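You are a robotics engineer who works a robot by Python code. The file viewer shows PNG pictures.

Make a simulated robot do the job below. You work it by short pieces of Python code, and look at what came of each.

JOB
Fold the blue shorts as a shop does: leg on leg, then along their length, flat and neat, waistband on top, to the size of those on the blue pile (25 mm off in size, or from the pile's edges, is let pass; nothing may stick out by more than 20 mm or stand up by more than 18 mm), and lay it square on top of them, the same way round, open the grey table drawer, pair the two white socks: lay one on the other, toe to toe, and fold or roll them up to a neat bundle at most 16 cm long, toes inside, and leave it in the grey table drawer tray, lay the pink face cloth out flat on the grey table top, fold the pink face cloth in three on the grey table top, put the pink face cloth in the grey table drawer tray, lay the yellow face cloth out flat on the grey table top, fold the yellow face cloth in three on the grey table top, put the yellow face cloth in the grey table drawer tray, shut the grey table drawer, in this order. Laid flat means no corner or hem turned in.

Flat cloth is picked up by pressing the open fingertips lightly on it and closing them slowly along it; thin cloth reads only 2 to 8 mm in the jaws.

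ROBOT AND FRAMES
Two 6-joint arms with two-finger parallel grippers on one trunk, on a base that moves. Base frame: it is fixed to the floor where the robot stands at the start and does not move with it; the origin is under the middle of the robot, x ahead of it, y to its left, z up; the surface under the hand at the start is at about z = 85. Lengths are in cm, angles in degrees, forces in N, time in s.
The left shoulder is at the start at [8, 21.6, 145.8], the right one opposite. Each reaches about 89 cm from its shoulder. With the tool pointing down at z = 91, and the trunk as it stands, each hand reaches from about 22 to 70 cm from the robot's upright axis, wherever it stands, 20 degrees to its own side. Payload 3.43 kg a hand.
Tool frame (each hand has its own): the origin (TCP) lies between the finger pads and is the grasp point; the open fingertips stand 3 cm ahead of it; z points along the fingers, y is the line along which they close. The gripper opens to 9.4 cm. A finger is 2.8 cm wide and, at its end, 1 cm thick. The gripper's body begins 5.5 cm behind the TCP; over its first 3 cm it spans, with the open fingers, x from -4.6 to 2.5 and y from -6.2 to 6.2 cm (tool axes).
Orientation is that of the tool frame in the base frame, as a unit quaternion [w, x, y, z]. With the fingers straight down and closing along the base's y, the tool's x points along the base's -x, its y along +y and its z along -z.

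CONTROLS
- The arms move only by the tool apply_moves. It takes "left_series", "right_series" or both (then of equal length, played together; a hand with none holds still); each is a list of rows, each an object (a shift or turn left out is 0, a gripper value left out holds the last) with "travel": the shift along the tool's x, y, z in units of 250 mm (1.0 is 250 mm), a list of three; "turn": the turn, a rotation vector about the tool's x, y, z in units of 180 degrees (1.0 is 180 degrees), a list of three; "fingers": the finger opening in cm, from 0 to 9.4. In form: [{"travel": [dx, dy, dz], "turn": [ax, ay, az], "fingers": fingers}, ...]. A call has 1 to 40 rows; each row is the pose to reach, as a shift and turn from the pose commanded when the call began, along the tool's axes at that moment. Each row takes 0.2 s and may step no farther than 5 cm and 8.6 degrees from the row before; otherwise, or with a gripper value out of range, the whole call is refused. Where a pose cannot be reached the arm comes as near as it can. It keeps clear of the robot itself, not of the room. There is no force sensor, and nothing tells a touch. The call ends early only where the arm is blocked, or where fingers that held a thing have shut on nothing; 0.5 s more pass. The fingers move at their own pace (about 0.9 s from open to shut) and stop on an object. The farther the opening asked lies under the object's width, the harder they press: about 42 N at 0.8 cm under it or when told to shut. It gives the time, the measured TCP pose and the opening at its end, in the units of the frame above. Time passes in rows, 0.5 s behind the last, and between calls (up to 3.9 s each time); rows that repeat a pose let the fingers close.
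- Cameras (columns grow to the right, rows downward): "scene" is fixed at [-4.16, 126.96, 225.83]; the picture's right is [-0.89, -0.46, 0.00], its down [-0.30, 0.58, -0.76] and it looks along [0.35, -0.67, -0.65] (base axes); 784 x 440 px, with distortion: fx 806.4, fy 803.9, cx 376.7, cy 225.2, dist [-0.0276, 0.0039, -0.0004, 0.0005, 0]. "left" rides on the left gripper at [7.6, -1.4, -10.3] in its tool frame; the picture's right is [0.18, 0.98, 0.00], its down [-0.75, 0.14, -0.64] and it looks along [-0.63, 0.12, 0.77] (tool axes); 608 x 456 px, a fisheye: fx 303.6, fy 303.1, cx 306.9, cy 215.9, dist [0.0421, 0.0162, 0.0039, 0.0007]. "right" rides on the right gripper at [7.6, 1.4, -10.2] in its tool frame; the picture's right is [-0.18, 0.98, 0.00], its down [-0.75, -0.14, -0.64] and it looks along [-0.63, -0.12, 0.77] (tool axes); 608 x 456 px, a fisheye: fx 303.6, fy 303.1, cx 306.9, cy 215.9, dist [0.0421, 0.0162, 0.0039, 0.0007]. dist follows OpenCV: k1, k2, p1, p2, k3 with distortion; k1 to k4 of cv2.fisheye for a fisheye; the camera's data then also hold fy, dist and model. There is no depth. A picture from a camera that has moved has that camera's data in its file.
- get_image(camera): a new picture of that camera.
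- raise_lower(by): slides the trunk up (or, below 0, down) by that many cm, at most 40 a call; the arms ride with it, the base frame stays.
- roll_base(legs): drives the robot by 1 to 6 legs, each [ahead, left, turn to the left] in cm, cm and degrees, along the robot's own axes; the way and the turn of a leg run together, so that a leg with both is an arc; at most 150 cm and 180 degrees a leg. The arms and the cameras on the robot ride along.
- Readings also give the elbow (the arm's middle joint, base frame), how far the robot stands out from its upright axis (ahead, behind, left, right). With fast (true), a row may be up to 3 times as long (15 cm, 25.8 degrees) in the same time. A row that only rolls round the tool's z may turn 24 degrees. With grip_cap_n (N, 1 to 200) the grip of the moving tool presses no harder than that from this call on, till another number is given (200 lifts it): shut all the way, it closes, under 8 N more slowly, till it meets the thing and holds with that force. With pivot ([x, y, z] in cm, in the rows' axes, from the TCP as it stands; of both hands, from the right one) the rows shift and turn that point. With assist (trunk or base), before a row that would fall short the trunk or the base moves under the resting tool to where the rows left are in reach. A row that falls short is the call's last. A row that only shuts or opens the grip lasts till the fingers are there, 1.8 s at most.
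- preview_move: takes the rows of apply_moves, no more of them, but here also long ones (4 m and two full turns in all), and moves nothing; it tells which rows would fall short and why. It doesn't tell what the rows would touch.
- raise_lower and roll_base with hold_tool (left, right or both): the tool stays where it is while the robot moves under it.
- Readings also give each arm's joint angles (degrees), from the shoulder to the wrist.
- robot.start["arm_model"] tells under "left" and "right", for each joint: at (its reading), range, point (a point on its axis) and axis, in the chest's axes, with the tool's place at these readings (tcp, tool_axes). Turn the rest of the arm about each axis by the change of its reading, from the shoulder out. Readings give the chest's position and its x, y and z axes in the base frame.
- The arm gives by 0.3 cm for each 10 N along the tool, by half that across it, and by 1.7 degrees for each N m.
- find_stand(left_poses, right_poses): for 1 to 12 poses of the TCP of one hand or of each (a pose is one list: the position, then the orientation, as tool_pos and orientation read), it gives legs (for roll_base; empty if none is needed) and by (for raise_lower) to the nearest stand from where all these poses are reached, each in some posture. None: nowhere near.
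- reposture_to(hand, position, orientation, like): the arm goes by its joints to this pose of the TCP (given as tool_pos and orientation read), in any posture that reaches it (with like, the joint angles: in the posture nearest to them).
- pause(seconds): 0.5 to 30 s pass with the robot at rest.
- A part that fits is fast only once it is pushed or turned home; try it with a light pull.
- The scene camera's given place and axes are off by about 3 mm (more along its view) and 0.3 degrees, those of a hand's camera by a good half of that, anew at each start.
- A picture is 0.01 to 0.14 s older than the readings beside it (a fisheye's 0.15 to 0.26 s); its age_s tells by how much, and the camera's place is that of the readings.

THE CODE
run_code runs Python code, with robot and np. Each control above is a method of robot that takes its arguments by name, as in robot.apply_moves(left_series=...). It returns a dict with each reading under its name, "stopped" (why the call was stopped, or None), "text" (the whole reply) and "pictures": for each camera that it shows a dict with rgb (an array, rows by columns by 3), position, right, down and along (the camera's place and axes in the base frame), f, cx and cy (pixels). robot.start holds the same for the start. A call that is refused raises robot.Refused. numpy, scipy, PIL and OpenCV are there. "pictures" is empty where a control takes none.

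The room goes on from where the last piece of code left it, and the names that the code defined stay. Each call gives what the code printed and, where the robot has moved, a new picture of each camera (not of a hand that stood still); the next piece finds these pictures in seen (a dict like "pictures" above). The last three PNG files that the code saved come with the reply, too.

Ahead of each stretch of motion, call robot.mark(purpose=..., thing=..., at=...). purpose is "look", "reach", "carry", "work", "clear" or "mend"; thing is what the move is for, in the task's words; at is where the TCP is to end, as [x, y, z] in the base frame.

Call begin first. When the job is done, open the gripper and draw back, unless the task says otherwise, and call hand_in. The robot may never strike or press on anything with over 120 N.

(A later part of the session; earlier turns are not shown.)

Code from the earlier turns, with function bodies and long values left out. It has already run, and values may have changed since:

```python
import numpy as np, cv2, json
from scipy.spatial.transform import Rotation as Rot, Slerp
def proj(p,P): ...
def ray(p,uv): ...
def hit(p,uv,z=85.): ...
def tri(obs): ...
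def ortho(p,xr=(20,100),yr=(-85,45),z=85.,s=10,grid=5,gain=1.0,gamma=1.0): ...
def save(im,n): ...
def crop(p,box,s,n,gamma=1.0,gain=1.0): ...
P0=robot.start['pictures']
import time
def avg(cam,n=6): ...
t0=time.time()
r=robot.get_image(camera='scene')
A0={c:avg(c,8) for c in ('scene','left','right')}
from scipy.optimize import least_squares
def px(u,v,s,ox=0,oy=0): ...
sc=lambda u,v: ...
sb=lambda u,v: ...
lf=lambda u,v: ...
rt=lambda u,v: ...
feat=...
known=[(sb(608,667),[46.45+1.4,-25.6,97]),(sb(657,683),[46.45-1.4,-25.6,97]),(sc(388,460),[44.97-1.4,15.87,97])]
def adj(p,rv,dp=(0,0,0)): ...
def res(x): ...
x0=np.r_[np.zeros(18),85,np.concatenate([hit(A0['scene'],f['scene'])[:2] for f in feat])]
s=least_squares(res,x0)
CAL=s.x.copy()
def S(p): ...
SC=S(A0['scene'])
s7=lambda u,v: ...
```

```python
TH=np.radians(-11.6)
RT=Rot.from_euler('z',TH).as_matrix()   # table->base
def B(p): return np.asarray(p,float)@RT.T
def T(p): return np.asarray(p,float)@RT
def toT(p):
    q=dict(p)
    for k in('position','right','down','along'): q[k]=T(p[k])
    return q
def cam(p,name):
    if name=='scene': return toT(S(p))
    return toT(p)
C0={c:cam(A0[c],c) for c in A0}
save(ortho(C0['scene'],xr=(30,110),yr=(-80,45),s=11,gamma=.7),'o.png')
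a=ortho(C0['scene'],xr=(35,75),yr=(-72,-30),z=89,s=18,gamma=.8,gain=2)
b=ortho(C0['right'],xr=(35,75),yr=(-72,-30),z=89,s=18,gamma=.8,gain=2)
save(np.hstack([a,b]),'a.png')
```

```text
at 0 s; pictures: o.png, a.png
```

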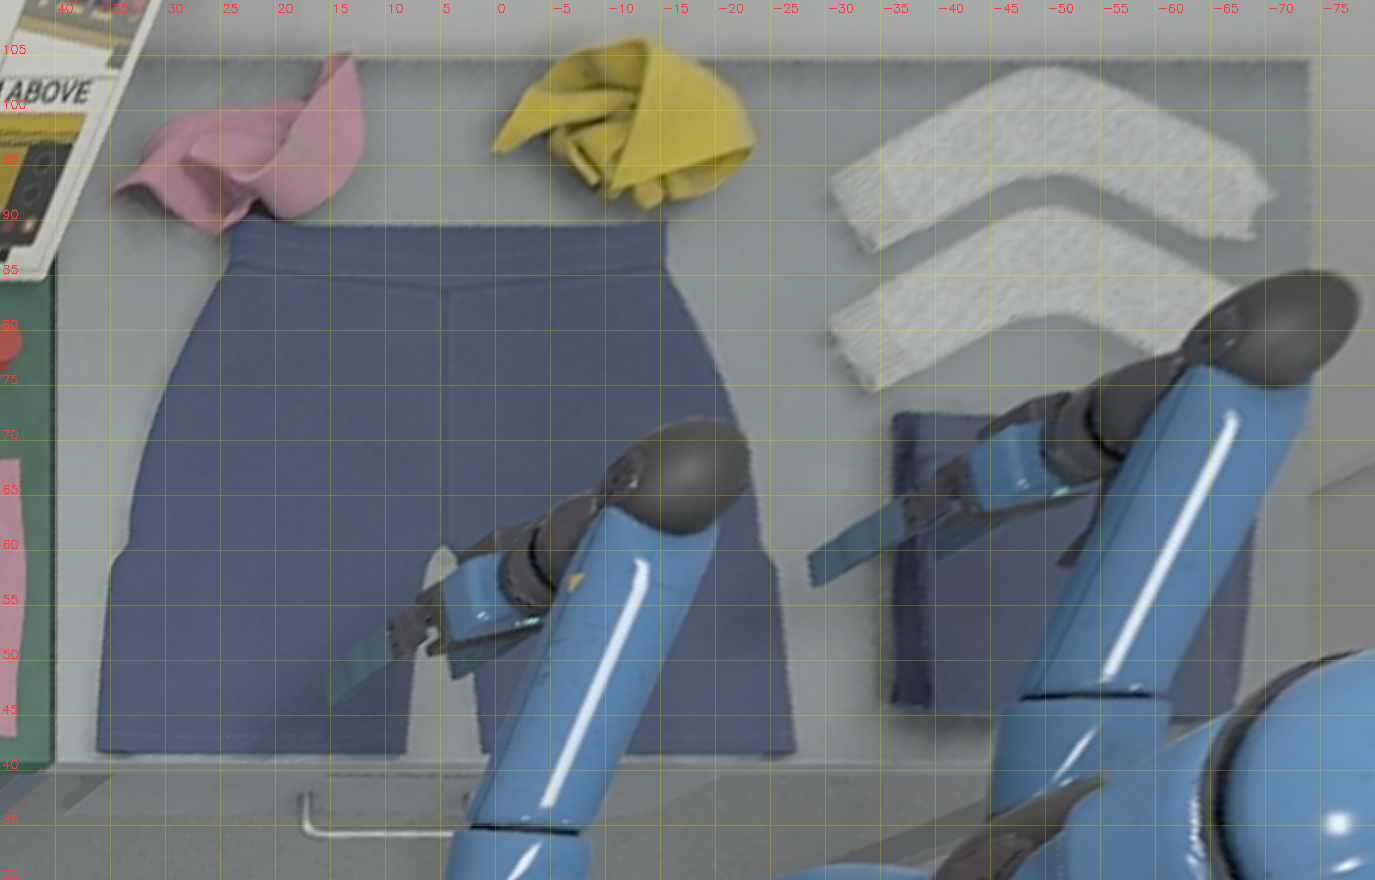

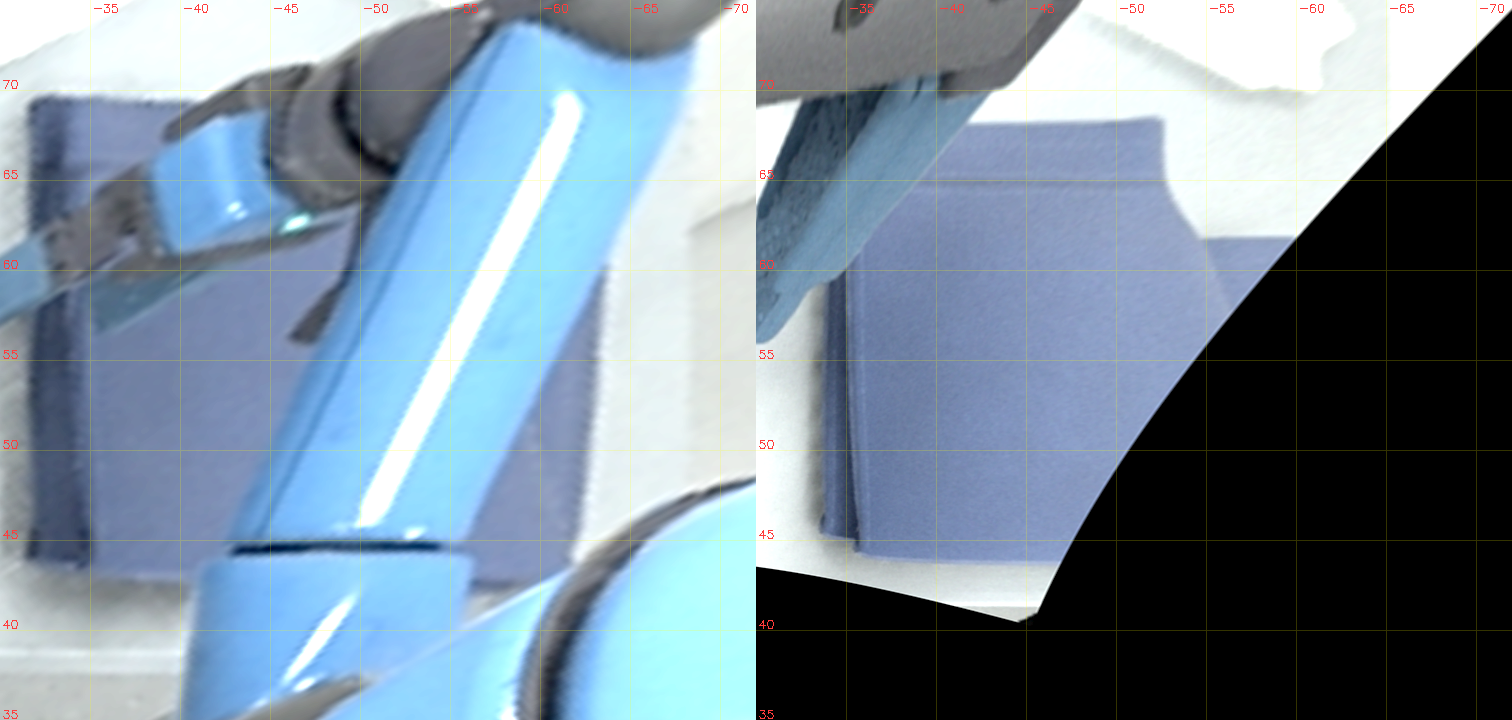

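```python
AM=robot.start['arm_model']
JI=[0,1,3,4,5,6]
def rotm(ax,a):
    ax=np.asarray(ax,float);ax=ax/np.linalg.norm(ax);K=np.array([[0,-ax[2],ax[1]],[ax[2],0,-ax[0]],[-ax[1],ax[0],0]])
    return np.eye(3)+np.sin(a)*K+(1-np.cos(a))*K@K
def fk(h,q):
    m=AM[h];R=np.eye(3);t=np.zeros(3);pts=[];axs=[]
    for k,j in enumerate(JI):
        p=np.array(m['point'][j]);a=np.array(m['axis'][j])
        pts.append(R@p+t);axs.append(R@a)
        Rj=rotm(a,np.radians(q[k]-m['at'][j]))
        t=t+R@(p-Rj@p);R=R@Rj
    return R@np.array(m['tcp'])+t,R@np.array(m['tool_axes']).T,np.array(pts),np.array(axs)
LIM={h:np.array([AM[h]['range'][j] for j in JI]) for h in AM}
Q0={h:np.array([AM[h]['at'][j] for j in JI]) for h in AM}
def ik(h,p,R,q0=None):
    q=np.array(Q0[h] if q0 is None else q0,float)
    for it in range(60):
        P,Rr,pts,axs=fk(h,q)
        e=np.r_[p-P,20*Rot.from_matrix(R@Rr.T).as_rotvec()]
        if np.linalg.norm(e)<.02:break
        J=np.vstack([np.cross(axs,P-pts).T,20*axs.T])
        dq=np.degrees(J.T@np.linalg.solve(J@J.T+1.0*np.eye(6),e))
        dq*=min(1,20/np.abs(dq).max())
        q=q+dq;q[2]=max(q[2],1)
    return q,np.linalg.norm(e),pts
def Rz(d): return Rot.from_euler('z',d,degrees=True).as_matrix()
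def Rx(d): return Rot.from_euler('x',d,degrees=True).as_matrix()
def Ry(d): return Rot.from_euler('y',d,degrees=True).as_matrix()
DOWN=np.diag([-1.,1,-1])
def ikT(h,st,p,R,q0=None):
    # st=(u,v,heading,chest z) in table frame
    Rb=Rz(st[2]);o=np.array([st[0],st[1],st[3]])
    q,e,pts=ik(h,Rb.T@(np.asarray(p)-o),Rb.T@R,q0)
    mg=np.min(np.minimum(q-LIM[h][:,0],LIM[h][:,1]-q))
    return q,e,mg,pts@Rb.T+o
for uv in [(650,205),(660,228),(720,252),(783,277),(585,150),(575,422),(520,438),(615,438),(700,160)]:
    print(uv,np.round(hit(C0['scene'],uv,0),0))
print('base top',np.round(hit(C0['scene'],(568,421),20),0))
print('handle',T([39.8,2.3,76]))
for uv in [sc(265,797),sc(265,718),sc(243,790),sc(800,180),sc(795,262),sc(478,545),sc(622,403)]:
    d=ray(C0['scene'],uv);o=C0['scene']['position'];print(np.round(uv),[np.round(o+d*(u-o[0])/d[0],1) for u in(42,43.5,45)])
crop(A0['scene'],(330,220,560,440),6,'c.png',gamma=1.3,gain=3)
crop(A0['scene'],(500,0,784,440),3,'b.png',gamma=.7,gain=1.3)
```

```text
(650, 205) [  51. -169.   -0.]
(660, 228) [  40. -157.    0.]
(720, 252) [  14. -159.    0.]
(783, 277) [ -11. -160.    0.]
(585, 150) [  93. -189.    0.]
(575, 422) [ 20. -44.   0.]
(520, 438) [ 31. -27.   0.]
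(615, 438) [  7. -47.   0.]
(700, 160) [  47. -217.    0.]
base top [ 18. -29.  20.]
handle [38.52461572 10.25592434 76.        ]
[386. 399.] [array([42. , 31.5, 72.4]), array([43.5, 29.6, 69.2]), array([45. , 27.6, 66. ])]
[386. 379.] [array([42. , 31.6, 79.9]), array([43.5, 29.7, 76.8]), array([45. , 27.7, 73.7])]
[380. 397.] [array([42. , 33.6, 75.2]), array([43.5, 31.7, 72.1]), array([45. , 29.8, 68.9])]
[520. 244.] [array([ 42. , -26.2,  80.9]), array([ 43.5, -29.3,  77.9]), array([ 45. , -32.5,  74.8])]
[518. 265.] [array([ 42. , -27.4,  72.4]), array([ 43.5, -30.6,  69.2]), array([ 45. , -33.8,  66. ])]
[439. 336.] [array([42. , 10.5, 76.2]), array([43.5,  8.1, 73.1]), array([45. ,  5.8, 69.9])]
[475. 300.] [array([42. , -5.4, 76. ]), array([43.5, -8.1, 72.9]), array([ 45. , -10.8,  69.7])]
at 0 s; pictures: c.png, b.png
```

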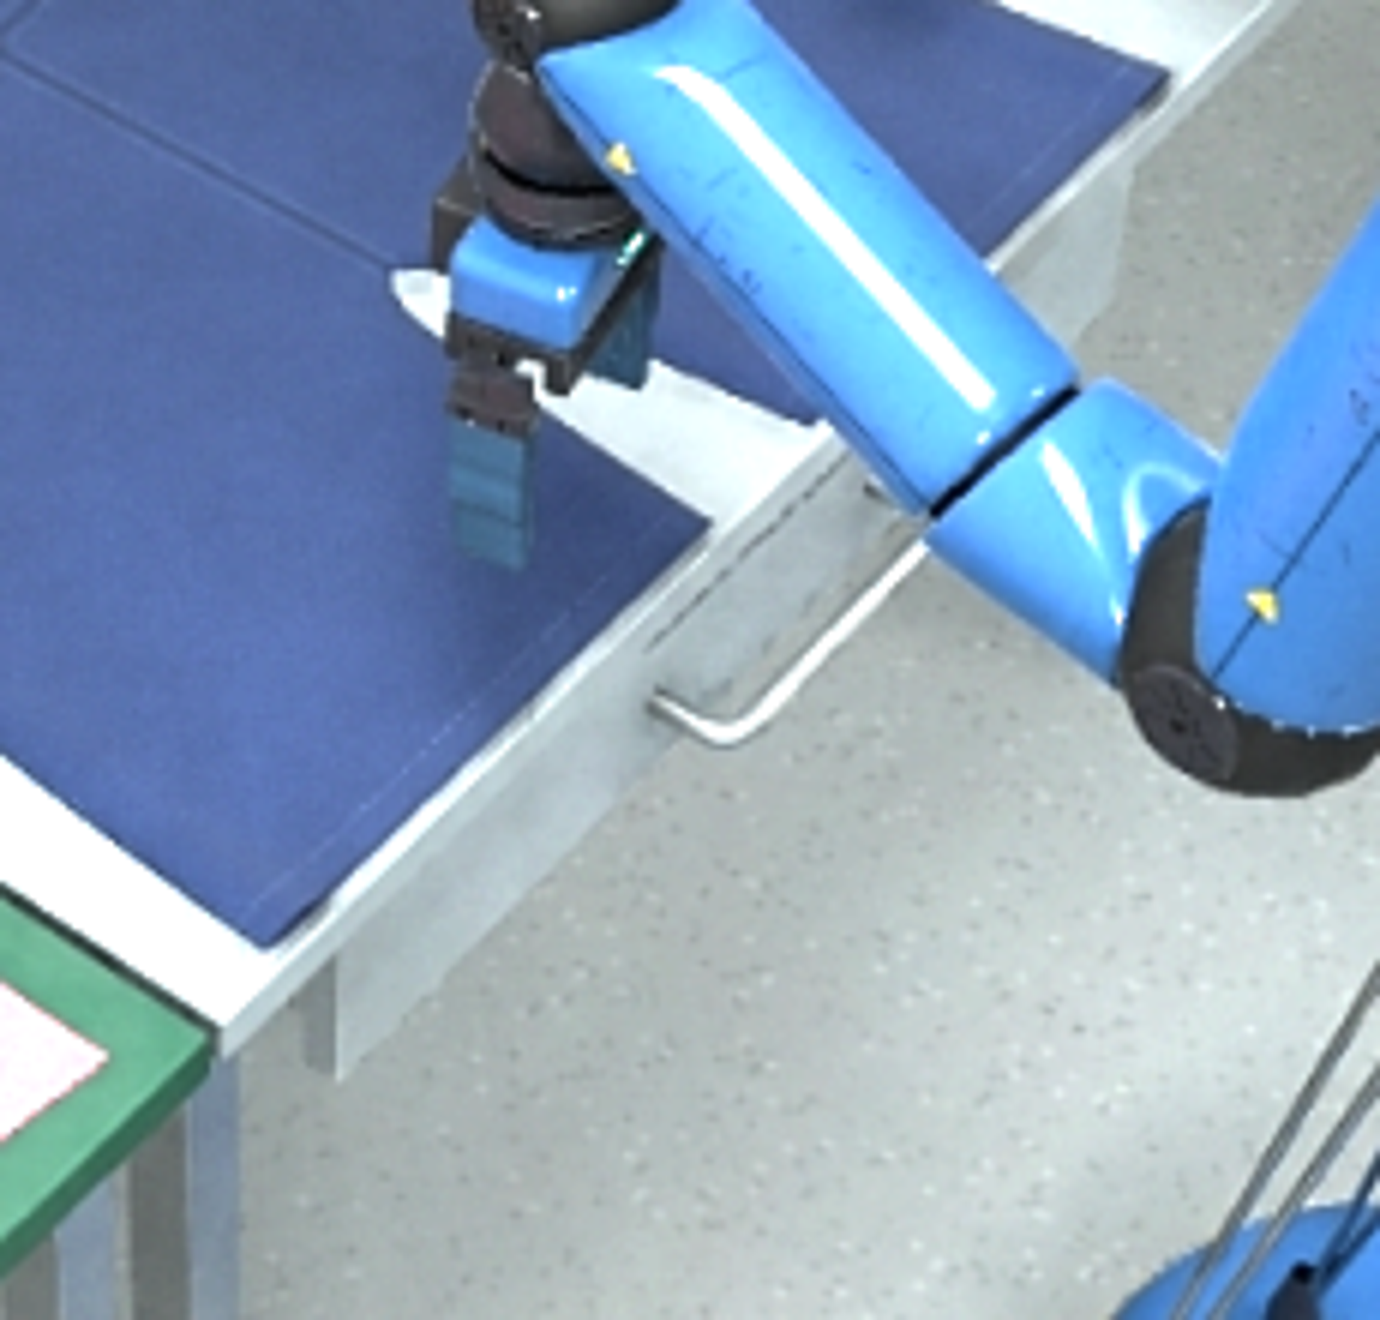

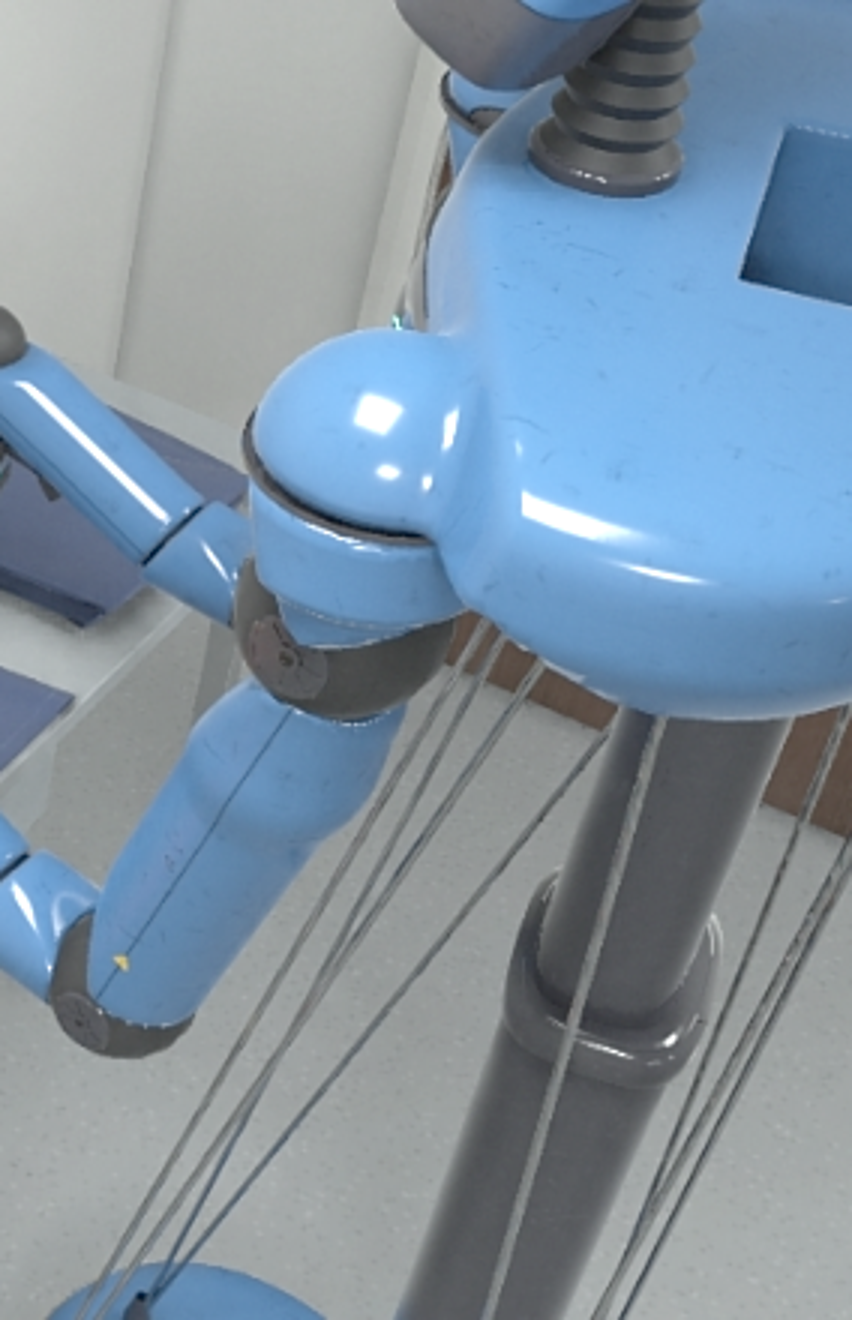

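```python
def segd(a,b,c,d):
    s=np.linspace(0,1,14)[:,None];P=a+(b-a)*s;Q=c+(d-c)*s
    return np.min(np.linalg.norm(P[:,None]-Q[None],axis=2))
def caps(pts,p,R):
    return [(pts[1],pts[2],6.5),(pts[2],pts[4],5.0),(pts[4],p-R[:,2]*8,6.0),(p+R@np.array([7,0,-10.5]),p+R@np.array([7.5,0,-10]),3.)]
def clear(A,Bc): return min(segd(a,b,c,d)-r-r2 for a,b,r in A for c,d,r2 in Bc)
VC=4.55
def foldpose(s,u,L,H,bmid,bend,rho=45):
    a=np.pi*s
    tip=np.array([u,VC+L*np.cos(a),85+H*np.sin(a)+1.2*s])
    R=Rx(rho*s)@Ry(-(bmid*np.sin(a)+bend*s))@DOWN
    return tip-3*R[:,2],R
def evalst(st,dv,far,near,bn=25,bf=15,be=10):
    worst=[99,99,0];qs={'left':None,'right':None}
    for s,k in [(0,0),(.15,0),(.3,0),(.4,0),(.6,1),(.7,1),(.85,1),(1,1)]+([(.5,0)] if dv==0 else []):
        stt=(st[0],st[1]+dv*k,st[2],st[3]);cc=[]
        for h,(p,R) in ((far,foldpose(s,87.3,14,11,bf,be)),(near,foldpose(s,43.6,25.5,17,bn,be))):
            q,e,mg,pts=ikT(h,stt,p,R,qs[h]);qs[h]=q
            worst[0]=min(worst[0],mg);worst[2]=max(worst[2],e)
            cc.append(caps(pts,p,R))
            if e>.5: return [-99,-99,e]
        worst[1]=min(worst[1],clear(*cc))
        col=[(np.array([stt[0],stt[1],60]),np.array([stt[0],stt[1],stt[3]]),8)]
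        worst[1]=min(worst[1],clear(cc[0][1:],col),clear(cc[1][1:],col))
    return worst
out=[]
for far,near,sg in(('left','right',-1),('right','left',1)):
  for dv in(0,-20):
    for hd in(10,25,40,55):
      for v0 in(-20,-10,0,10,20,30,40):
        for zc in(140,146,150.5):
            w=evalst((20,v0,sg*hd,zc),dv,far,near)
            if w[0]>-3 and w[1]>-5: out.append((far,dv,sg*hd,v0,zc,np.round(w,1)))
for o in out:print(o)
```

```text
('left', -20, -10, 0, 140, array([ 9.6, -3.7,  0.3]))
('left', -20, -25, 10, 140, array([ 4.8, -3.7,  0. ]))
('left', -20, -40, 20, 140, array([ 3.5, -3.2,  0. ]))
at 0 s; pictures: none, as the robot has not moved
```

```python
def tp(u,v,z,rho=0,beta=0,yaw=0):
    R=Rx(rho)@Ry(-beta)@Rz(yaw)@DOWN
    return np.array([u,v,z])-3*R[:,2],R
def evalkeys(keys,verbose=False):
    w=[99,99,0];qs={'left':None,'right':None}
    for st,L,Rr in keys:
        cc=[];inf=[]
        for h,(p,R) in(('left',L),('right',Rr)):
            q,e,mg,pts=ikT(h,st,p,R,qs[h]);qs[h]=q;cc.append(caps(pts,p,R));w[0]=min(w[0],mg);w[2]=max(w[2],e)
            inf+= [np.round(q),round(e,1),np.round(pts[2])]
            if e>.5 and not verbose: return [-99,-99,e]
        c=clear(*cc);w[1]=min(w[1],c)
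        if verbose:print(*inf,round(c,1))
    return w
def keys1(u0,v0,hd,zc,dv,bn=25):
    s1=(u0,v0,hd,zc);s2=(u0,v0+dv,hd,zc)
    return [(s1,tp(87.3,21,89),tp(43.6,32.5,89)),(s1,tp(87.3,18,85),tp(43.6,30,85)),
      (s1,tp(87.3,VC-dv/2-1,93,15,10),tp(43.6,VC-dv/2+1,101,15,bn)),
      (s2,tp(87.3,VC+dv/2-1,93,15,10),tp(43.6,VC+dv/2+1,101,15,bn)),
      (s2,tp(87.3,VC-13,86.3,45,10),tp(43.6,VC-25,86.3,45,5)),
      (s2,tp(86,VC-18,91,45,15),tp(43.6,VC-30,91,45,10))]
out=[]
for hd in(-10,-20,-30,-40,-50):
  for v0 in(5,10,15,20,25,30):
    for zc in(134,137,140,143,146):
        w=evalkeys(keys1(20,v0,hd,zc,-22))
        if w[0]>0 and w[1]>-5: out.append((hd,v0,zc,np.round(w,1)))
for o in out:print(o)
```

```text
(-10, 5, 137, array([ 1.9, -1.7,  0. ]))
(-20, 5, 137, array([ 4.1, -1.1,  0. ]))
(-20, 5, 140, array([ 9.7, -0.3,  0. ]))
(-20, 5, 143, array([15.3,  0.7,  0. ]))
(-20, 10, 137, array([ 3.7, -2.7,  0. ]))
(-20, 10, 140, array([ 9.9, -1.4,  0. ]))
(-30, 5, 134, array([ 0.4, -1.9,  0. ]))
(-30, 5, 137, array([ 5.9, -1.3,  0. ]))
(-30, 5, 140, array([10.8, -0.7,  0. ]))
(-30, 5, 143, array([15.6, -0. ,  0. ]))
(-30, 5, 146, array([15.7,  0.8,  0. ]))
(-30, 10, 137, array([ 5.3, -1. ,  0. ]))
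(-30, 10, 140, array([10.3, -0.2,  0. ]))
(-30, 10, 143, array([15.1,  0.7,  0. ]))
(-30, 15, 137, array([ 2.9, -3.3,  0. ]))
(-30, 15, 140, array([ 6.6, -2.2,  0. ]))
(-40, 5, 137, array([ 4. , -1.3,  0. ]))
(-40, 5, 140, array([ 9. , -0.9,  0. ]))
(-40, 5, 143, array([ 9.5, -0.4,  0. ]))
(-40, 5, 146, array([9.5, 0.2, 0. ]))
(-40, 10, 137, array([ 3.8, -0. ,  0. ]))
(-40, 10, 140, array([8.8, 0.4, 0. ]))
(-40, 10, 143, array([12.4,  0.9,  0. ]))
(-40, 10, 146, array([12.4,  1.5,  0. ]))
(-40, 15, 137, array([ 3.7, -1.7,  0. ]))
(-40, 15, 140, array([ 7.3, -1. ,  0. ]))
(-40, 15, 143, array([11. , -0.1,  0. ]))
(-40, 15, 146, array([14.8,  1. ,  0. ]))
(-40, 20, 140, array([ 1.6, -2.5,  0. ]))
(-40, 20, 143, array([ 5.3, -1.4,  0. ]))
(-50, 5, 137, array([ 3.1, -0.8,  0. ]))
(-50, 5, 140, array([ 3.4, -0.6,  0. ]))
(-50, 5, 143, array([ 3.4, -0.3,  0. ]))
(-50, 5, 146, array([3.4, 0.1, 0. ]))
(-50, 10, 137, array([ 2.6, -0.5,  0. ]))
(-50, 10, 140, array([ 6.5, -0.2,  0. ]))
(-50, 10, 143, array([6.5, 0.1, 0. ]))
(-50, 10, 146, array([6.5, 0.5, 0. ]))
(-50, 15, 137, array([2.5, 0.1, 0. ]))
(-50, 15, 140, array([7.3, 0.8, 0. ]))
(-50, 15, 143, array([10. ,  1.6,  0. ]))
(-50, 15, 146, array([10. ,  2.3,  0. ]))
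(-50, 20, 140, array([ 2.7, -1.3,  0. ]))
(-50, 20, 143, array([ 6.4, -0.5,  0. ]))
(-50, 20, 146, array([10.2,  0.4,  0. ]))
(-50, 25, 143, array([ 2.8, -1.5,  0. ]))
at 0 s; pictures: none, as the robot has not moved
```

```python
ST=dict(robot.start)
def q2R(q): return Rot.from_quat([q[1],q[2],q[3],q[0]]).as_matrix()
def meas(h,r=None):
    r=r or ST
    return T(r[h+'_tool_pos']),RT.T@q2R(r[h+'_orientation'])
CMD={h:[*meas(h),9.4] for h in('left','right')}
def sync(hs=('left','right')):
    for h in hs: CMD[h][0],CMD[h][1]=meas(h)
def stand():
    x,y,hd=ST['robot x, y, heading'];p=T([x,y,0]);return (p[0],p[1],hd+11.6,ST['chest position'][2])
def mkrows(cur,poses):
    rows=[]
    for w in poses:
        d={'travel':(cur[1].T@(w[0]-cur[0])/25).tolist(),'turn':(Rot.from_matrix(cur[1].T@w[1]).as_rotvec()/np.pi).tolist()}
        if len(w)>2 and w[2] is not None: d['fingers']=float(np.clip(w[2],0,9.4))
        rows.append(d)
    return rows
def emul(st,p,R):
    c=stand();Ra=Rz(c[2]-st[2])
    return np.array([c[0],c[1],c[3]])+Ra@(p-np.array([st[0],st[1],st[3]])),Ra@R
def prev(L=None,R=None,st=None):
    kw={}
    for h,ps in(('left',L),('right',R)):
        if ps:
            if st is not None: ps=[emul(st,w[0],w[1]) for w in ps]
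            kw[h+'_series']=mkrows(CMD[h],ps)
    try: return robot.preview_move(**kw)['text']
    except robot.Refused as e: return 'REFUSED '+str(e)
for uv in[(690,400),(722,280),(660,400),(718,400),(547,432),(668,215),(620,300),(703,245)]:
    d=ray(SC,uv);o=SC['position'];print(uv,[np.round(o+d*(y-o[1])/d[1],0) for y in(0,-12,-20)])
k=keys1(20,12,-40,145.8,-22);evalkeys(k,True)
print(prev([k[0][1],k[1][1],k[2][1]],[k[0][2],k[1][2],k[2][2]],k[0][0]))
print(prev([x[1] for x in k[3:]],[x[2] for x in k[3:]],k[3][0]))
```

```text
(690, 400) [array([-15.,   0.,  84.]), array([-16., -12.,  70.]), array([-17., -20.,  61.])]
(722, 280) [array([-12.,   0., 119.]), array([-13., -12., 109.]), array([-14., -20., 102.])]
(660, 400) [array([-9.,  0., 80.]), array([-10., -12.,  66.]), array([-10., -20.,  57.])]
(718, 400) [array([-20.,   0.,  87.]), array([-22., -12.,  74.]), array([-23., -20.,  65.])]
(547, 432) [array([13.,  0., 54.]), array([ 14., -12.,  37.]), array([ 16., -20.,  26.])]
(668, 215) [array([  1.,   0., 130.]), array([  1., -12., 121.]), array([  1., -20., 115.])]
(620, 300) [array([  5.,   0., 106.]), array([  5., -12.,  94.]), array([  6., -20.,  87.])]
(703, 245) [array([ -7.,   0., 126.]), array([ -7., -12., 116.]), array([ -7., -20., 110.])]
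[ 37.  19.  77.  -0. -96.   3.] 0.0 [ 55.  23. 113.] [-93.  29.  62.   0. -91.  53.] 0.0 [ 25.   7. 116.] 2.1
[ 34.  20.  68.  -0. -88.   6.] 0.0 [ 56.  22. 113.] [-92.  26.  59.   0. -85.  52.] 0.0 [ 24.   5. 115.] 3.0
[ 21.  17.  86. -17. -97.  15.] 0.0 [ 53.  19. 112.] [-84.  -5. 125.  -7. -91.  45.] 0.0 [ 12.  -9. 109.] 2.3
[ 21.  17.  86. -17. -97.  15.] 0.0 [ 53.  -3. 112.] [-84.  -5. 125.  -7. -91.  45.] 0.0 [ 12. -31. 109.] 2.3
[  9.  31.  40. -43. -88.  35.] 0.0 [ 59. -10. 117.] [-30.  -8.  93.  45. -89. -11.] 0.0 [ 11. -31. 109.] 20.6
[  2.  27.  55. -45. -97.  32.] 0.0 [ 55. -11. 115.] [-20. -10. 103.  46. -97. -12.] 0.0 [ 10. -31. 109.] 18.6
right hand would fall short: row 1, 2, 3 (row 1: the arm would meet the robot's body; short by 32.5 cm and 17.0 degrees; no clear posture reaches the last pose from here; it does with the base -14.1 cm ahead and 14.1 to the left; with assist the robot looks for a place from which the rows are in reach)
right hand would fall short: row 1, 2 (row 1: the arm would meet the robot's body; short by 13.8 cm and 11.0 degrees; another posture of the arm reaches the last pose; with assist the robot looks for a place from which the rows are in reach)
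at 0 s; pictures: scene
```

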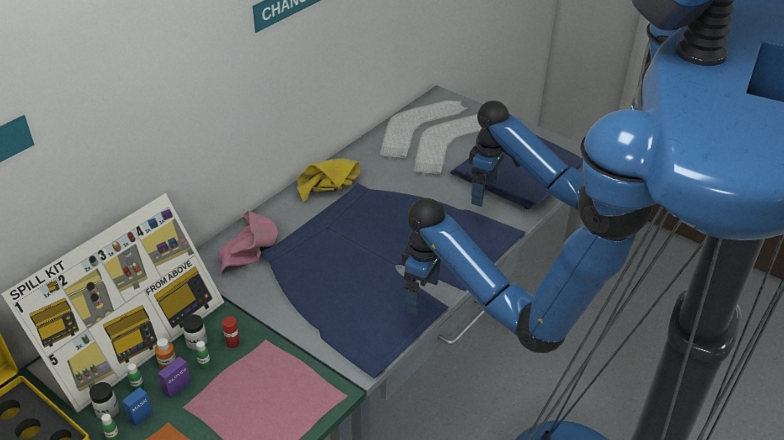

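```python
def keys1(u0,v0,hd,zc,dv,bn=25):
    s1=(u0,v0,hd,zc);s2=(u0,v0+dv,hd,zc)
    return [(s1,tp(87.3,21,89),tp(43.6,32.5,89)),(s1,tp(87.3,18,85),tp(43.6,30,85)),
      (s1,tp(87.3,VC-dv/2-1,93,15,10),tp(43.6,VC-dv/2+1,101,15,bn)),
      (s2,tp(87.3,VC+dv/2-1,93,15,10),tp(43.6,VC+dv/2+1,101,15,bn)),
      (s2,tp(87.3,VC-13,86.3,45,10),tp(43.6,VC-25,86.3,45,5)),
      (s2,tp(86,VC-18,91,45,15),tp(43.6,VC-30,91,45,10))]
def prevkeys(k):
    L=[emul(s,*l) for s,l,r in k];R=[emul(s,*r) for s,l,r in k]
    return prev([L[0]]+L,[tuple(CMD['right'][:2])]+R)
t0=time.time()
for a in [(20,12,-40,145.8),(20,20,-40,143),(20,20,-30,140),(20,10,-20,140),(16,15,-30,137),(20,25,-25,138),(24,25,-25,140),(16,20,-35,137)]:
    k=keys1(*a,-22);print(a,np.round(evalkeys(k),1),prevkeys(k),round(time.time()-t0))
```

```text
(20, 12, -40, 145.8) [13.6  2.1  0. ] right hand would fall short: row 2, 3, 4, 5, 6 (row 2: the arm would meet the robot's body; short by 32.5 cm and 17.0 degrees; another posture of the arm reaches the last pose; with assist the robot looks for a place from which the rows are in reach) 0
(20, 20, -40, 143) [ 5.3 -1.4  0. ] right hand would fall short: row 2, 3, 4, 5 (row 2: the arm would meet the robot's body; short by 24.3 cm and 14.0 degrees; another posture of the arm reaches the last pose; with assist the robot looks for a place from which the rows are in reach) 1
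(20, 20, -30, 140) [-99.  -99.    1.4] left hand would fall short: row 6, 7 (row 6: the arm is stretched; short by 0.7 cm and 3.0 degrees; another posture of the arm reaches the last pose; with assist the robot looks for a place from which the rows are in reach)
right hand would fall short: row 2, 3, 4, 5 (row 2: joint 5 at its end (1 is at the shoulder); short by 55.7 cm and 27.0 degrees; another posture of the arm reaches the last pose; with assist the robot looks for a place from which the rows are in reach) 1
(20, 10, -20, 140) [ 9.9 -1.4  0. ] right hand would fall short: row 2, 3, 4, 5, 6 (row 2: joint 5 at its end (1 is at the shoulder); short by 60.0 cm and 18.0 degrees; another posture of the arm reaches the last pose; with assist the robot looks for a place from which the rows are in reach) 1
(16, 15, -30, 137) [ 5.  -3.5  0.1] right hand would fall short: row 2, 3, 4, 5, 6 (row 2: joint 5 at its end (1 is at the shoulder); short by 64.4 cm and 29.0 degrees; another posture of the arm reaches the last pose; with assist the robot looks for a place from which the rows are in reach) 2
(20, 25, -25, 138) [-99.  -99.    4.5] left hand would fall short: row 6, 7 (row 6: the arm is stretched; short by 2.9 cm and 11.0 degrees; the last pose is in reach with the trunk moved by -10.0 cm; with assist the robot looks for a place from which the rows are in reach)
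right hand would fall short: row 2, 3, 4, 5, 6, 7 (row 2: joint 5 at its end (1 is at the shoulder); short by 51.2 cm and 23.0 degrees; no clear posture reaches the last pose from here; it does with the base -7.1 cm ahead and -7.1 to the left; it does with the tool turned by [5.0, -10.0, -11.0] degrees about the base axes; with assist the robot looks for a place from which the rows are in reach) 2
(24, 25, -25, 140) [-99.  -99.    3.5] left hand would fall short: row 6, 7 (row 6: the arm is stretched; short by 1.9 cm and 7.0 degrees; the last pose is in reach with the trunk moved by -5.0 cm; with assist the robot looks for a place from which the rows are in reach)
right hand would fall short: row 2, 3, 4, 5, 6, 7 (row 2: joint 5 at its end (1 is at the shoulder); short by 49.4 cm and 22.0 degrees; no clear posture reaches the last pose from here; it does with the base -7.1 cm ahead and -7.1 to the left; it does with the tool turned by [-28.0, -9.0, -4.0] degrees about the base axes; with assist the robot looks for a place from which the rows are in reach) 3
(16, 20, -35, 137) [-99.  -99.    0.9] left hand would fall short: row 6 (row 6: the arm is stretched; short by 0.4 cm and 2.0 degrees; another posture of the arm reaches the last pose; with assist the robot looks for a place from which the rows are in reach)
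right hand would fall short: row 2, 3, 4, 5 (row 2: joint 5 at its end (1 is at the shoulder); short by 61.9 cm and 34.0 degrees; another posture of the arm reaches the last pose; with assist the robot looks for a place from which the rows are in reach) 3
at 0 s; pictures: scene
```

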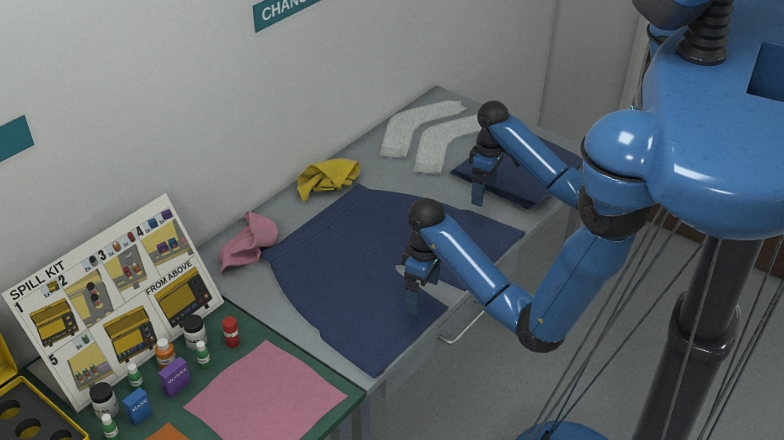

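```python
import re
def pb(x,y,z,yaw=0,beta=0):
    R=Rz(yaw)@Ry(-beta)@DOWN
    return T([x,y,z]),RT.T@R
for y in(-20,-10,0,10,20,30):
    xs=np.arange(40,9,-2)
    R=[pb(45,-31,88),pb(45,min(y,0),88,30)]+[pb(x,y,88,30) for x in xs]
    L=[pb(50,45,90)]*len(R)
    t=prev(L,R)
    m=re.search(r'right hand would fall short: row (\d+)',t)
    print(y, 'first bad x',(xs[int(m.group(1))-3] if m else None), t[:170].replace('\n',' '))
```

```text
-20 first bad x None every row is in reach
-10 first bad x 12 right hand would fall short: row 17, 18 (row 17: the arm would meet the robot's body; short by 2.1 cm and 0.0 degrees; no clear posture reaches the last pose from here; i
0 first bad x 18 right hand would fall short: row 14, 15, 16, 17, 18 (row 14: the arm would meet the robot's body; short by 1.5 cm and 0.0 degrees; no clear posture reaches the last pose 
10 first bad x 28 right hand would fall short: row 9, 10, 11, 12, 13, 14, 15, 16, 17, 18 (row 9: the arm would meet the robot's body; short by 0.6 cm and 0.0 degrees; no clear posture reac
20 first bad x 34 right hand would fall short: row 6, 7, 8, 9, 10, 11, 12, 13, 14, 15, 16, 17, 18 (row 6: the arm would meet the robot's body; short by 1.1 cm and 0.0 degrees; no clear pos
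30 first bad x 40 right hand would fall short: row 3, 4, 5, 6, 7, 8, 9, 10, 11, 12, 13, 14, 15, 16, 17, 18 (row 3: the arm would meet the robot's body; short by 4.9 cm and 0.0 degrees; no
at 0 s; pictures: scene
```

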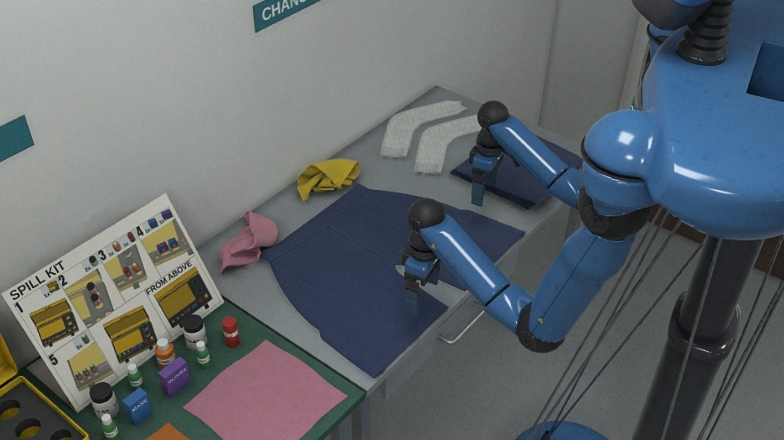

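```python
def atu(p,uv,u):
    d=ray(p,uv);o=p['position'];return np.round(o+d*(u-o[0])/d[0],1)
for uv in[(361,420),(370,420),(352,430),(568,232),(579,232),(565,250)]:
    print(uv,[atu(C0['scene'],uv,u) for u in(42,44,46)])
for uv in [lf(868,116),lf(918,138),lf(1305,367)]: print('foot',np.round(hit(C0['left'],uv,0),1))
for uv in [(516,440),(568,421),(620,440),(547,432)]: print('pod',[np.round(hit(SC,uv,z),0) for z in(15,25,35)])
UF,UN=86.5,45.
def keys1(u0,v0,hd,zc,d1,d2,bn=0,rho=42):
    s1=(u0,v0,hd,zc);s2=(u0,v0-d1,hd,zc);s3=(u0,v0-d1-d2,hd,zc)
    return [(s1,tp(UN,32.5,89),tp(UF,21,89)),(s1,tp(UN,30,85),tp(UF,18,85)),
      (s1,tp(UN,VC+22,97,12,5),tp(UF,VC+11,92.5,12,10)),
      (s2,tp(UN,VC+22-d1,97,12,5),tp(UF,VC+11-d1,92.5,12,10)),
      (s3,tp(UN,VC+22-d1-d2,97,12,5),tp(UF,VC+11-d1,92.5,12,10)),
      (s3,tp(UN,VC-25,86.3,rho,bn),tp(UF,VC-13,86.3,rho,10)),
      (s3,tp(UN+1,VC-29,91,rho,bn),tp(UF-1,VC-17,91,rho,15))]
for h in LIM: LIM[h][0,0]=-54
out=[]
for u0 in(18,22,26):
 for hd in(0,10,20,30):
  for v0 in(-10,-5,0,5):
    for zc in(135,140,145.8):
        w=evalkeys(keys1(u0,v0,hd,zc,18,23,-10))
        if w[0]>-8 and w[1]>-5: out.append((u0,hd,v0,zc,np.round(w,1)))
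for o in out:print(o)
```

```text
(361, 420) [array([42. , 40.5, 73.8]), array([44. , 38.2, 69.6]), array([46. , 35.9, 65.3])]
(370, 420) [array([42. , 37.3, 70.4]), array([44. , 34.9, 66. ]), array([46. , 32.5, 61.7])]
(352, 430) [array([42. , 43.7, 73.5]), array([44. , 41.4, 69.2]), array([46. , 39.2, 65. ])]
(568, 232) [array([ 42. , -58.4,  63.6]), array([ 44. , -63.5,  59.1]), array([ 46. , -68.6,  54.5])]
(579, 232) [array([ 42. , -67.6,  57.4]), array([ 44. , -72.9,  52.7]), array([ 46. , -78.3,  48. ])]
(565, 250) [array([ 42. , -59.1,  55.7]), array([ 44. , -64.2,  50.9]), array([ 46. , -69.3,  46.2])]
foot [44.2 34.8  0. ]
foot [44.1 42.6  0. ]
foot [ 44.5 126.4   0. ]
pod [array([ 24., -21.,  15.]), array([ 23., -14.,  25.]), array([21., -7., 35.])]
pod [array([ 12., -35.,  15.]), array([ 11., -28.,  25.]), array([ 11., -20.,  35.])]
pod [array([ -4., -36.,  15.]), array([ -4., -28.,  25.]), array([ -4., -20.,  35.])]
pod [array([ 17., -28.,  15.]), array([ 16., -21.,  25.]), array([ 15., -14.,  35.])]
at 0 s; pictures: none, as the robot has not moved
```

```python
for a in [(22,0,20,140),(22,-5,20,137),(26,-5,10,137),(20,0,30,140)]:
    print(a);evalkeys(keys1(*a,18,23,-10),True)
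```

```text
(22, 0, 20, 140)
[   3.  -15.  127.    0. -112.  -23.] 0.0 [ 17.  21. 104.] [-18.  60.  12.   0. -73.  38.] 0.1 [ 63.   3. 125.] 24.5
[  -3.  -18.  122.    0. -104.  -17.] 0.0 [ 15.  21. 104.] [-16.  57.  12.   0. -69.  36.] 0.2 [ 63.   1. 123.] 24.5
[ -24.  -17.  143.  -14. -121.   -5.] 0.0 [ 15.  23. 104.] [-12.  31.  73.   5. -89.  33.] 0.0 [ 55.  -6. 111.] 18.8
[ -24.  -17.  143.  -14. -121.   -5.] 0.0 [ 15.   5. 104.] [-12.  31.  73.   5. -89.  33.] 0.0 [ 55. -24. 111.] 18.8
[ -24.  -17.  143.  -14. -121.   -5.] 0.0 [ 15. -18. 104.] [-28.  69.   1.   0. -53.  49.] 4.4 [ 59. -34. 125.] 9.6
[ -54.   -5.  102.  -34. -126.   24.] 0.0 [ 22. -18. 104.] [ -17.  504.    1.  339. -284. -306.] 134.4 [ 55. -45. 168.] 23.1
[ -58.    0.  104.  -36. -135.   23.] 0.0 [ 25. -20. 104.] [ -14.  781.   61.   17. -502. -670.] 48.4 [ 66. -39. 131.] 14.4
(22, -5, 20, 137)
[  12.  -10.  128.   -0. -118.  -32.] 0.0 [ 20.  17. 101.] [-21.  69.   2.   0. -70.  41.] 2.0 [ 62.  -1. 122.] 25.6
[   8.  -14.  124.    0. -110.  -28.] 0.0 [ 17.  16. 101.] [-19.  65.   2.   0. -66.  39.] 1.8 [ 62.  -2. 120.] 25.5
[ -10.  -13.  146.  -13. -125.  -19.] 0.0 [ 18.  17. 101.] [-16. 398.  71.   3. 264.  38.] 10.8 [ 60.  -5. 115.] 19.8
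[ -10.  -13.  146.  -13. -125.  -19.] 0.0 [ 18.  -1. 101.] [-16. 397.  68.   4. 270.  38.] 0.0 [ 57. -26. 110.] 21.3
[ -10.  -13.  146.  -13. -125.  -19.] 0.0 [ 18. -24. 101.] [-31. 419.  28.  -0. 291.  52.] 6.5 [ 59. -36. 127.] 12.0
[ -46.   -9.  111.  -40. -126.   13.] 0.0 [ 20. -22. 101.] [-21. 419.   5.  42. 327.  15.] 0.7 [ 60. -43. 118.] 7.1
[ -51.   -3.  114.  -43. -136.   11.] 0.0 [ 24. -24. 101.] [ -20.  813.   42.  -53.  534. -364.] 73.2 [ 64. -41. 146.] 20.6
(26, -5, 10, 137)
[  35.  -20.  137.   -0. -116.  -45.] 0.0 [ 24.  11. 102.] [-33.  65.  11.   0. -74.  43.] 3.0 [ 61.  -3. 119.] 23.0
[  30.  -25.  132.   -0. -107.  -40.] 0.0 [ 21.  10. 103.] [-31.  61.  11.   0. -70.  41.] 2.7 [ 61.  -5. 117.] 24.0
[   8.  -28.  156.  -11. -119.  -24.] 0.0 [ 17.  13. 103.] [-29. 405.  66.   2. 252.  41.] 18.4 [ 63.  -5. 120.] 20.5
[   8.  -28.  156.  -11. -119.  -24.] 0.0 [ 17.  -5. 103.] [-28. 399.  65.   3. 271.  40.] 0.0 [ 58. -27. 111.] 22.4
[   8.  -28.  156.  -11. -119.  -24.] 0.0 [ 17. -28. 103.] [-43. 421.  25.  -1. 292.  54.] 7.9 [ 59. -38. 128.] 13.4
[ -44.  -20.  120.  -36. -129.   22.] 0.0 [ 22. -18. 102.] [-33. 410.  25.  31. 320.  31.] 1.7 [ 62. -43. 122.] 10.7
[ -50.  -14.  124.  -38. -140.   20.] 0.0 [ 26. -20. 101.] [-32. 397.  55.  22. 307.  41.] 0.0 [ 56. -49. 110.] -1.4
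(20, 0, 30, 140)
[ -11.   -6.  119.    0. -113.  -19.] 0.0 [ 16.  23. 104.] [ -6.  47.  40.  -0. -87.  36.] 0.0 [ 61.   2. 118.] 22.0
[ -16.   -9.  114.    0. -105.  -14.] 0.0 [ 14.  22. 104.] [ -4.  44.  38.  -0. -82.  34.] 0.0 [ 61.   1. 116.] 21.6
[ -32.   -7.  134.  -14. -122.   -7.] 0.0 [ 15.  23. 104.] [  0.  27.  79.   5. -92.  32.] 0.0 [ 55.  -5. 110.] 17.6
[ -32.   -7.  134.  -14. -122.   -7.] 0.0 [ 15.   5. 104.] [  0.  27.  79.   5. -92.  32.] 0.0 [ 55. -23. 110.] 17.6
[ -32.   -7.  134.  -14. -122.   -7.] 0.0 [ 15. -18. 104.] [-17.  69.   1.   1. -53.  48.] 2.1 [ 60. -31. 125.] 9.0
[ -58.    3.   93.  -36. -122.   19.] 0.0 [ 21. -21. 104.] [   5.  446.   21.  293. -242.   25.] 89.7 [ 70. -41. 148.] 23.1
[ -62.    8.   95.  -38. -131.   18.] 0.0 [ 23. -23. 105.] [  -4.  384.   71.  207. -300. -147.] 0.0 [ 53. -45. 109.] -6.3
at 0 s; pictures: none, as the robot has not moved
```

```python
# fast analytic model (spherical wrist)
_m=AM['left'];_s=np.array(_m['point'][1]);_e=np.array(_m['point'][3]);_w=np.array(_m['point'][5])
L1=np.linalg.norm(_e-_s);L2=np.linalg.norm(_w-_e)
_a1=np.degrees(np.arctan2(np.hypot(*(_e-_s)[:2]),-(_e-_s)[2]));_a2=np.degrees(np.arctan2(np.hypot(*(_w-_e)[:2]),-(_w-_e)[2]))
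_f=-np.array(_m['axis'][4]);_af=np.degrees(np.arctan2(np.hypot(*_f[:2]),-_f[2]))
print(L1,L2,_a1,_a2,_af)
def fa(h,st,p,R):
    sg=1 if h=='left' else -1
    sh=np.array([st[0],st[1],st[3]])+Rz(st[2])@np.array([7.97,sg*21.57,0])
    w=p-20.5*R[:,2];d=w-sh;r=np.hypot(d[0],d[1]);D=np.linalg.norm(d)
    az=np.degrees(np.arctan2(d[1],d[0]));q1=sg*((az-st[2]+180)%360-180)
    Dc=min(D,L1+L2-1e-3)
    g=np.degrees(np.arctan2(r,-d[2]));A=np.degrees(np.arccos(np.clip((L1*L1+Dc*Dc-L2*L2)/(2*L1*Dc),-1,1)));Bb=np.degrees(np.arccos(np.clip((L2*L2+Dc*Dc-L1*L1)/(2*L2*Dc),-1,1)))
    a1=g-A;a2=g+Bb
    q2=7.41+a1-_a1;q4=107.84+(a2-a1)-(_a2-_a1);af=np.radians(a2+_af-_a2)
    hd=np.array([d[0]/r,d[1]/r,0]);f=hd*np.sin(af)-np.array([0,0,np.cos(af)])
    q6=np.degrees(np.arccos(np.clip(f@R[:,2],-1,1)))
    el=sh+L1*(hd*np.sin(np.radians(a1))-np.array([0,0,np.cos(np.radians(a1))]))
    mg=dict(reach=(L1+L2-D)*2,yawin=q1+54,yawout=107-q1,el=147-q4,wr=115-q6,sh=q2+66)
    return mg,np.array([sh,sh,el,el,w,w])
def basemg(st):
    m=99;Rb=Rz(st[2])[:2,:2]
    for c in[(12,18),(12,-18),(-20,18),(-20,-18)]:
        pc=np.array(st[:2])+Rb@np.array(c)
        for l in[(44,35.5),(44,43),(44,-70)]: m=min(m,np.linalg.norm(pc-l)-13-2.5)
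    for c in[(8,17),(8,-17),(-24,17),(-24,-17)]:
        m=min(m,38.5-(st[0]+(Rb@np.array(c))[0]))
    return m
def sc2(st,L,R,v=False):
    a,pa=fa('left',st,*L);b,pb_=fa('right',st,*R)
    m=min(min(a.values()),min(b.values()),basemg(st)*2)
    if m>-10 or v:
        c=clear(caps(pa,*L),caps(pb_,*R));m=min(m,2*c)
    if v:print({k:round(x) for k,x in a.items()},{k:round(x) for k,x in b.items()},'base',round(basemg(st),1),'clr',round(c,1))
    return m
from scipy.optimize import differential_evolution as de
def best(f,bounds):
    r=de(lambda x:-f(x),bounds,seed=1,maxiter=40,popsize=12,tol=1e-3,polish=False);return np.round(r.x,1),round(-r.fun,1)
bd=[(0,32),(-70,60),(-70,70),(125,150.5)]
for nm,order in(('right far',1),('left far',-1)):
    pr=lambda n,f:(n,f)[::order]
    print(nm,'start',best(lambda x:min(sc2(x,*pr(tp(UN,32.5,88),tp(UF,21,88))),sc2(x,*pr(tp(UN,30,85),tp(UF,18,85)))),bd))
    for rho in(25,35,45):
        print(nm,'end',rho,best(lambda x:min(sc2(x[:4],*pr(tp(UN,VC-25,86.3,rho,x[4]),tp(UF,VC-13,86.3,rho,x[5]))),sc2(x[:4],*pr(tp(UN,VC-28,90,rho,x[4]),tp(UF,VC-16,90,rho,x[5])))),bd+[(-15,15),(-15,15)]))
```

```text
36.42998215755808 31.966973582120655 13.251296973749403 108.60725483901682 115.25844934850328
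right far start (array([ 14.2,  -9. ,  69.2, 135.7]), np.float64(11.2))
right far end 25 (array([ 13.5, -51.4,  46.7, 130.1,  14.6,  14.5]), np.float64(3.5))
right far end 35 (array([ 10.6, -55.9,  50.7, 125.1,  10.5,  13.7]), np.float64(2.4))
right far end 45 (array([ 10.6, -54.3,  43.3, 125.8,   6.3,  14.3]), np.float64(1.2))
left far start (array([ 20. ,  60. , -61.7, 135.9]), np.float64(-0.7))
left far end 25 (array([ 15.9, -12.7, -25.3, 136.5,  13.7,  15. ]), np.float64(15.9))
left far end 35 (array([ 16.5, -17.6, -24.1, 136.3,   5.5,  14.8]), np.float64(15.3))
left far end 45 (array([ 14.7, -18.4, -32.1, 134.4,   4.7,  15. ]), np.float64(14.9))
at 0 s; pictures: none, as the robot has not moved
```

```python
def ride(pose,st,st2):
    Ra=Rz(st2[2]-st[2]);return np.array([st2[0],st2[1],st2[3]])+Ra@(pose[0]-np.array([st[0],st[1],st[3]])),Ra@pose[1]
def plan1(x,rho=40):
    u0,v0,hd,zc,gam,dv,n2,f2,bn,bf,bne,bfe=x
    s1=(u0,v0,hd,zc)
    N2=tp(UN+.5,VC+n2,97,15,bn,-gam/3);F2=tp(UF,VC+f2,92.5,20,bf,-gam/3)
    mid=(N2[0]+F2[0])/2;mid2=mid+np.array([0,dv,0])
    b=mid2+Rz(gam)@(np.array([u0,v0,zc])-mid);s2=(b[0],b[1],hd+gam,zc)
    N3=ride(N2,s1,s2);F3=ride(F2,s1,s2)
    return [(s1,tp(UN,32.5,88),tp(UF,21,88)),(s1,tp(UN,30,85),tp(UF,18,85)),(s1,N2,F2),(s2,N3,F3),
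      (s2,tp(UN,VC-25,86.3,rho,bne),tp(UF,VC-13,86.3,rho,bfe)),(s2,tp(UN,VC-28,90,rho,bne),tp(UF,VC-16,90,rho,bfe))]
tip=lambda P:P[0]+3*P[1][:,2]
def f1(x):
    k=plan1(x);m=min(sc2(*kk) for kk in k)
    n3,f3=tip(k[3][1]),tip(k[3][2])
    m=min(m,10+5*(n3[1]-VC+21),10+5*(f3[1]-VC+10.5),10+5*(45-np.linalg.norm(tip(k[2][1])-tip(k[2][2]))),10+5*(9-(f3[1]-n3[1])))
    return m
t0=time.time()
x,m=best(f1,[(8,28),(-15,15),(10,75),(125,150),(0,25),(-40,-10),(10,22),(2,11),(0,30),(0,30),(0,30),(0,30)]);print(x,m,time.time()-t0)
for kk in plan1(x):
    print(np.round(kk[0],1),np.round(tip(kk[1]),1),np.round(tip(kk[2]),1));sc2(*kk,v=True)
```

```text
[  8.2 -13.8  60.7 130.1  19.  -30.8  18.2  10.5  20.4  16.   29.4  20.2] -3.6 68.85137224197388
[  8.2 -13.8  60.7 130.1] [45.  32.5 88. ] [86.5 21.  88. ]
{'reach': 13, 'yawin': 22, 'yawout': 139, 'el': 85, 'wr': 9, 'sh': 109} {'reach': -3, 'yawin': 80, 'yawout': 81, 'el': 134, 'wr': 33, 'sh': 134} base 11.6 clr 22.0
[  8.2 -13.8  60.7 130.1] [45. 30. 85.] [86.5 18.  85. ]
{'reach': 13, 'yawin': 20, 'yawout': 141, 'el': 84, 'wr': 12, 'sh': 106} {'reach': -2, 'yawin': 82, 'yawout': 79, 'el': 134, 'wr': 36, 'sh': 132} base 11.6 clr 21.6
[  8.2 -13.8  60.7 130.1] [45.5 22.8 97. ] [86.5 15.  92.5]
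{'reach': 42, 'yawin': 10, 'yawout': 151, 'el': 42, 'wr': 7, 'sh': 93} {'reach': 22, 'yawin': 88, 'yawout': 73, 'el': 68, 'wr': 23, 'sh': 103} base 11.6 clr 16.3
[ 21.7 -61.4  79.7 130.1] [ 45.  -14.7  97. ] [86.3 -8.6 92.5]
{'reach': 42, 'yawin': 10, 'yawout': 151, 'el': 42, 'wr': 7, 'sh': 93} {'reach': 22, 'yawin': 88, 'yawout': 73, 'el': 68, 'wr': 23, 'sh': 103} base -1.3 clr 16.3
[ 21.7 -61.4  79.7 130.1] [ 45.  -20.4  86.3] [86.5 -8.4 86.3]
{'reach': 46, 'yawin': 1, 'yawout': 160, 'el': 37, 'wr': 49, 'sh': 67} {'reach': 26, 'yawin': 88, 'yawout': 73, 'el': 63, 'wr': 52, 'sh': 88} base -1.3 clr 12.3
[ 21.7 -61.4  79.7 130.1] [ 45.  -23.4  90. ] [ 86.5 -11.4  90. ]
{'reach': 53, 'yawin': -3, 'yawout': 164, 'el': 30, 'wr': 41, 'sh': 67} {'reach': 33, 'yawin': 91, 'yawout': 70, 'el': 53, 'wr': 43, 'sh': 86} base -1.3 clr 10.7
at 0 s; pictures: none, as the robot has not moved
```

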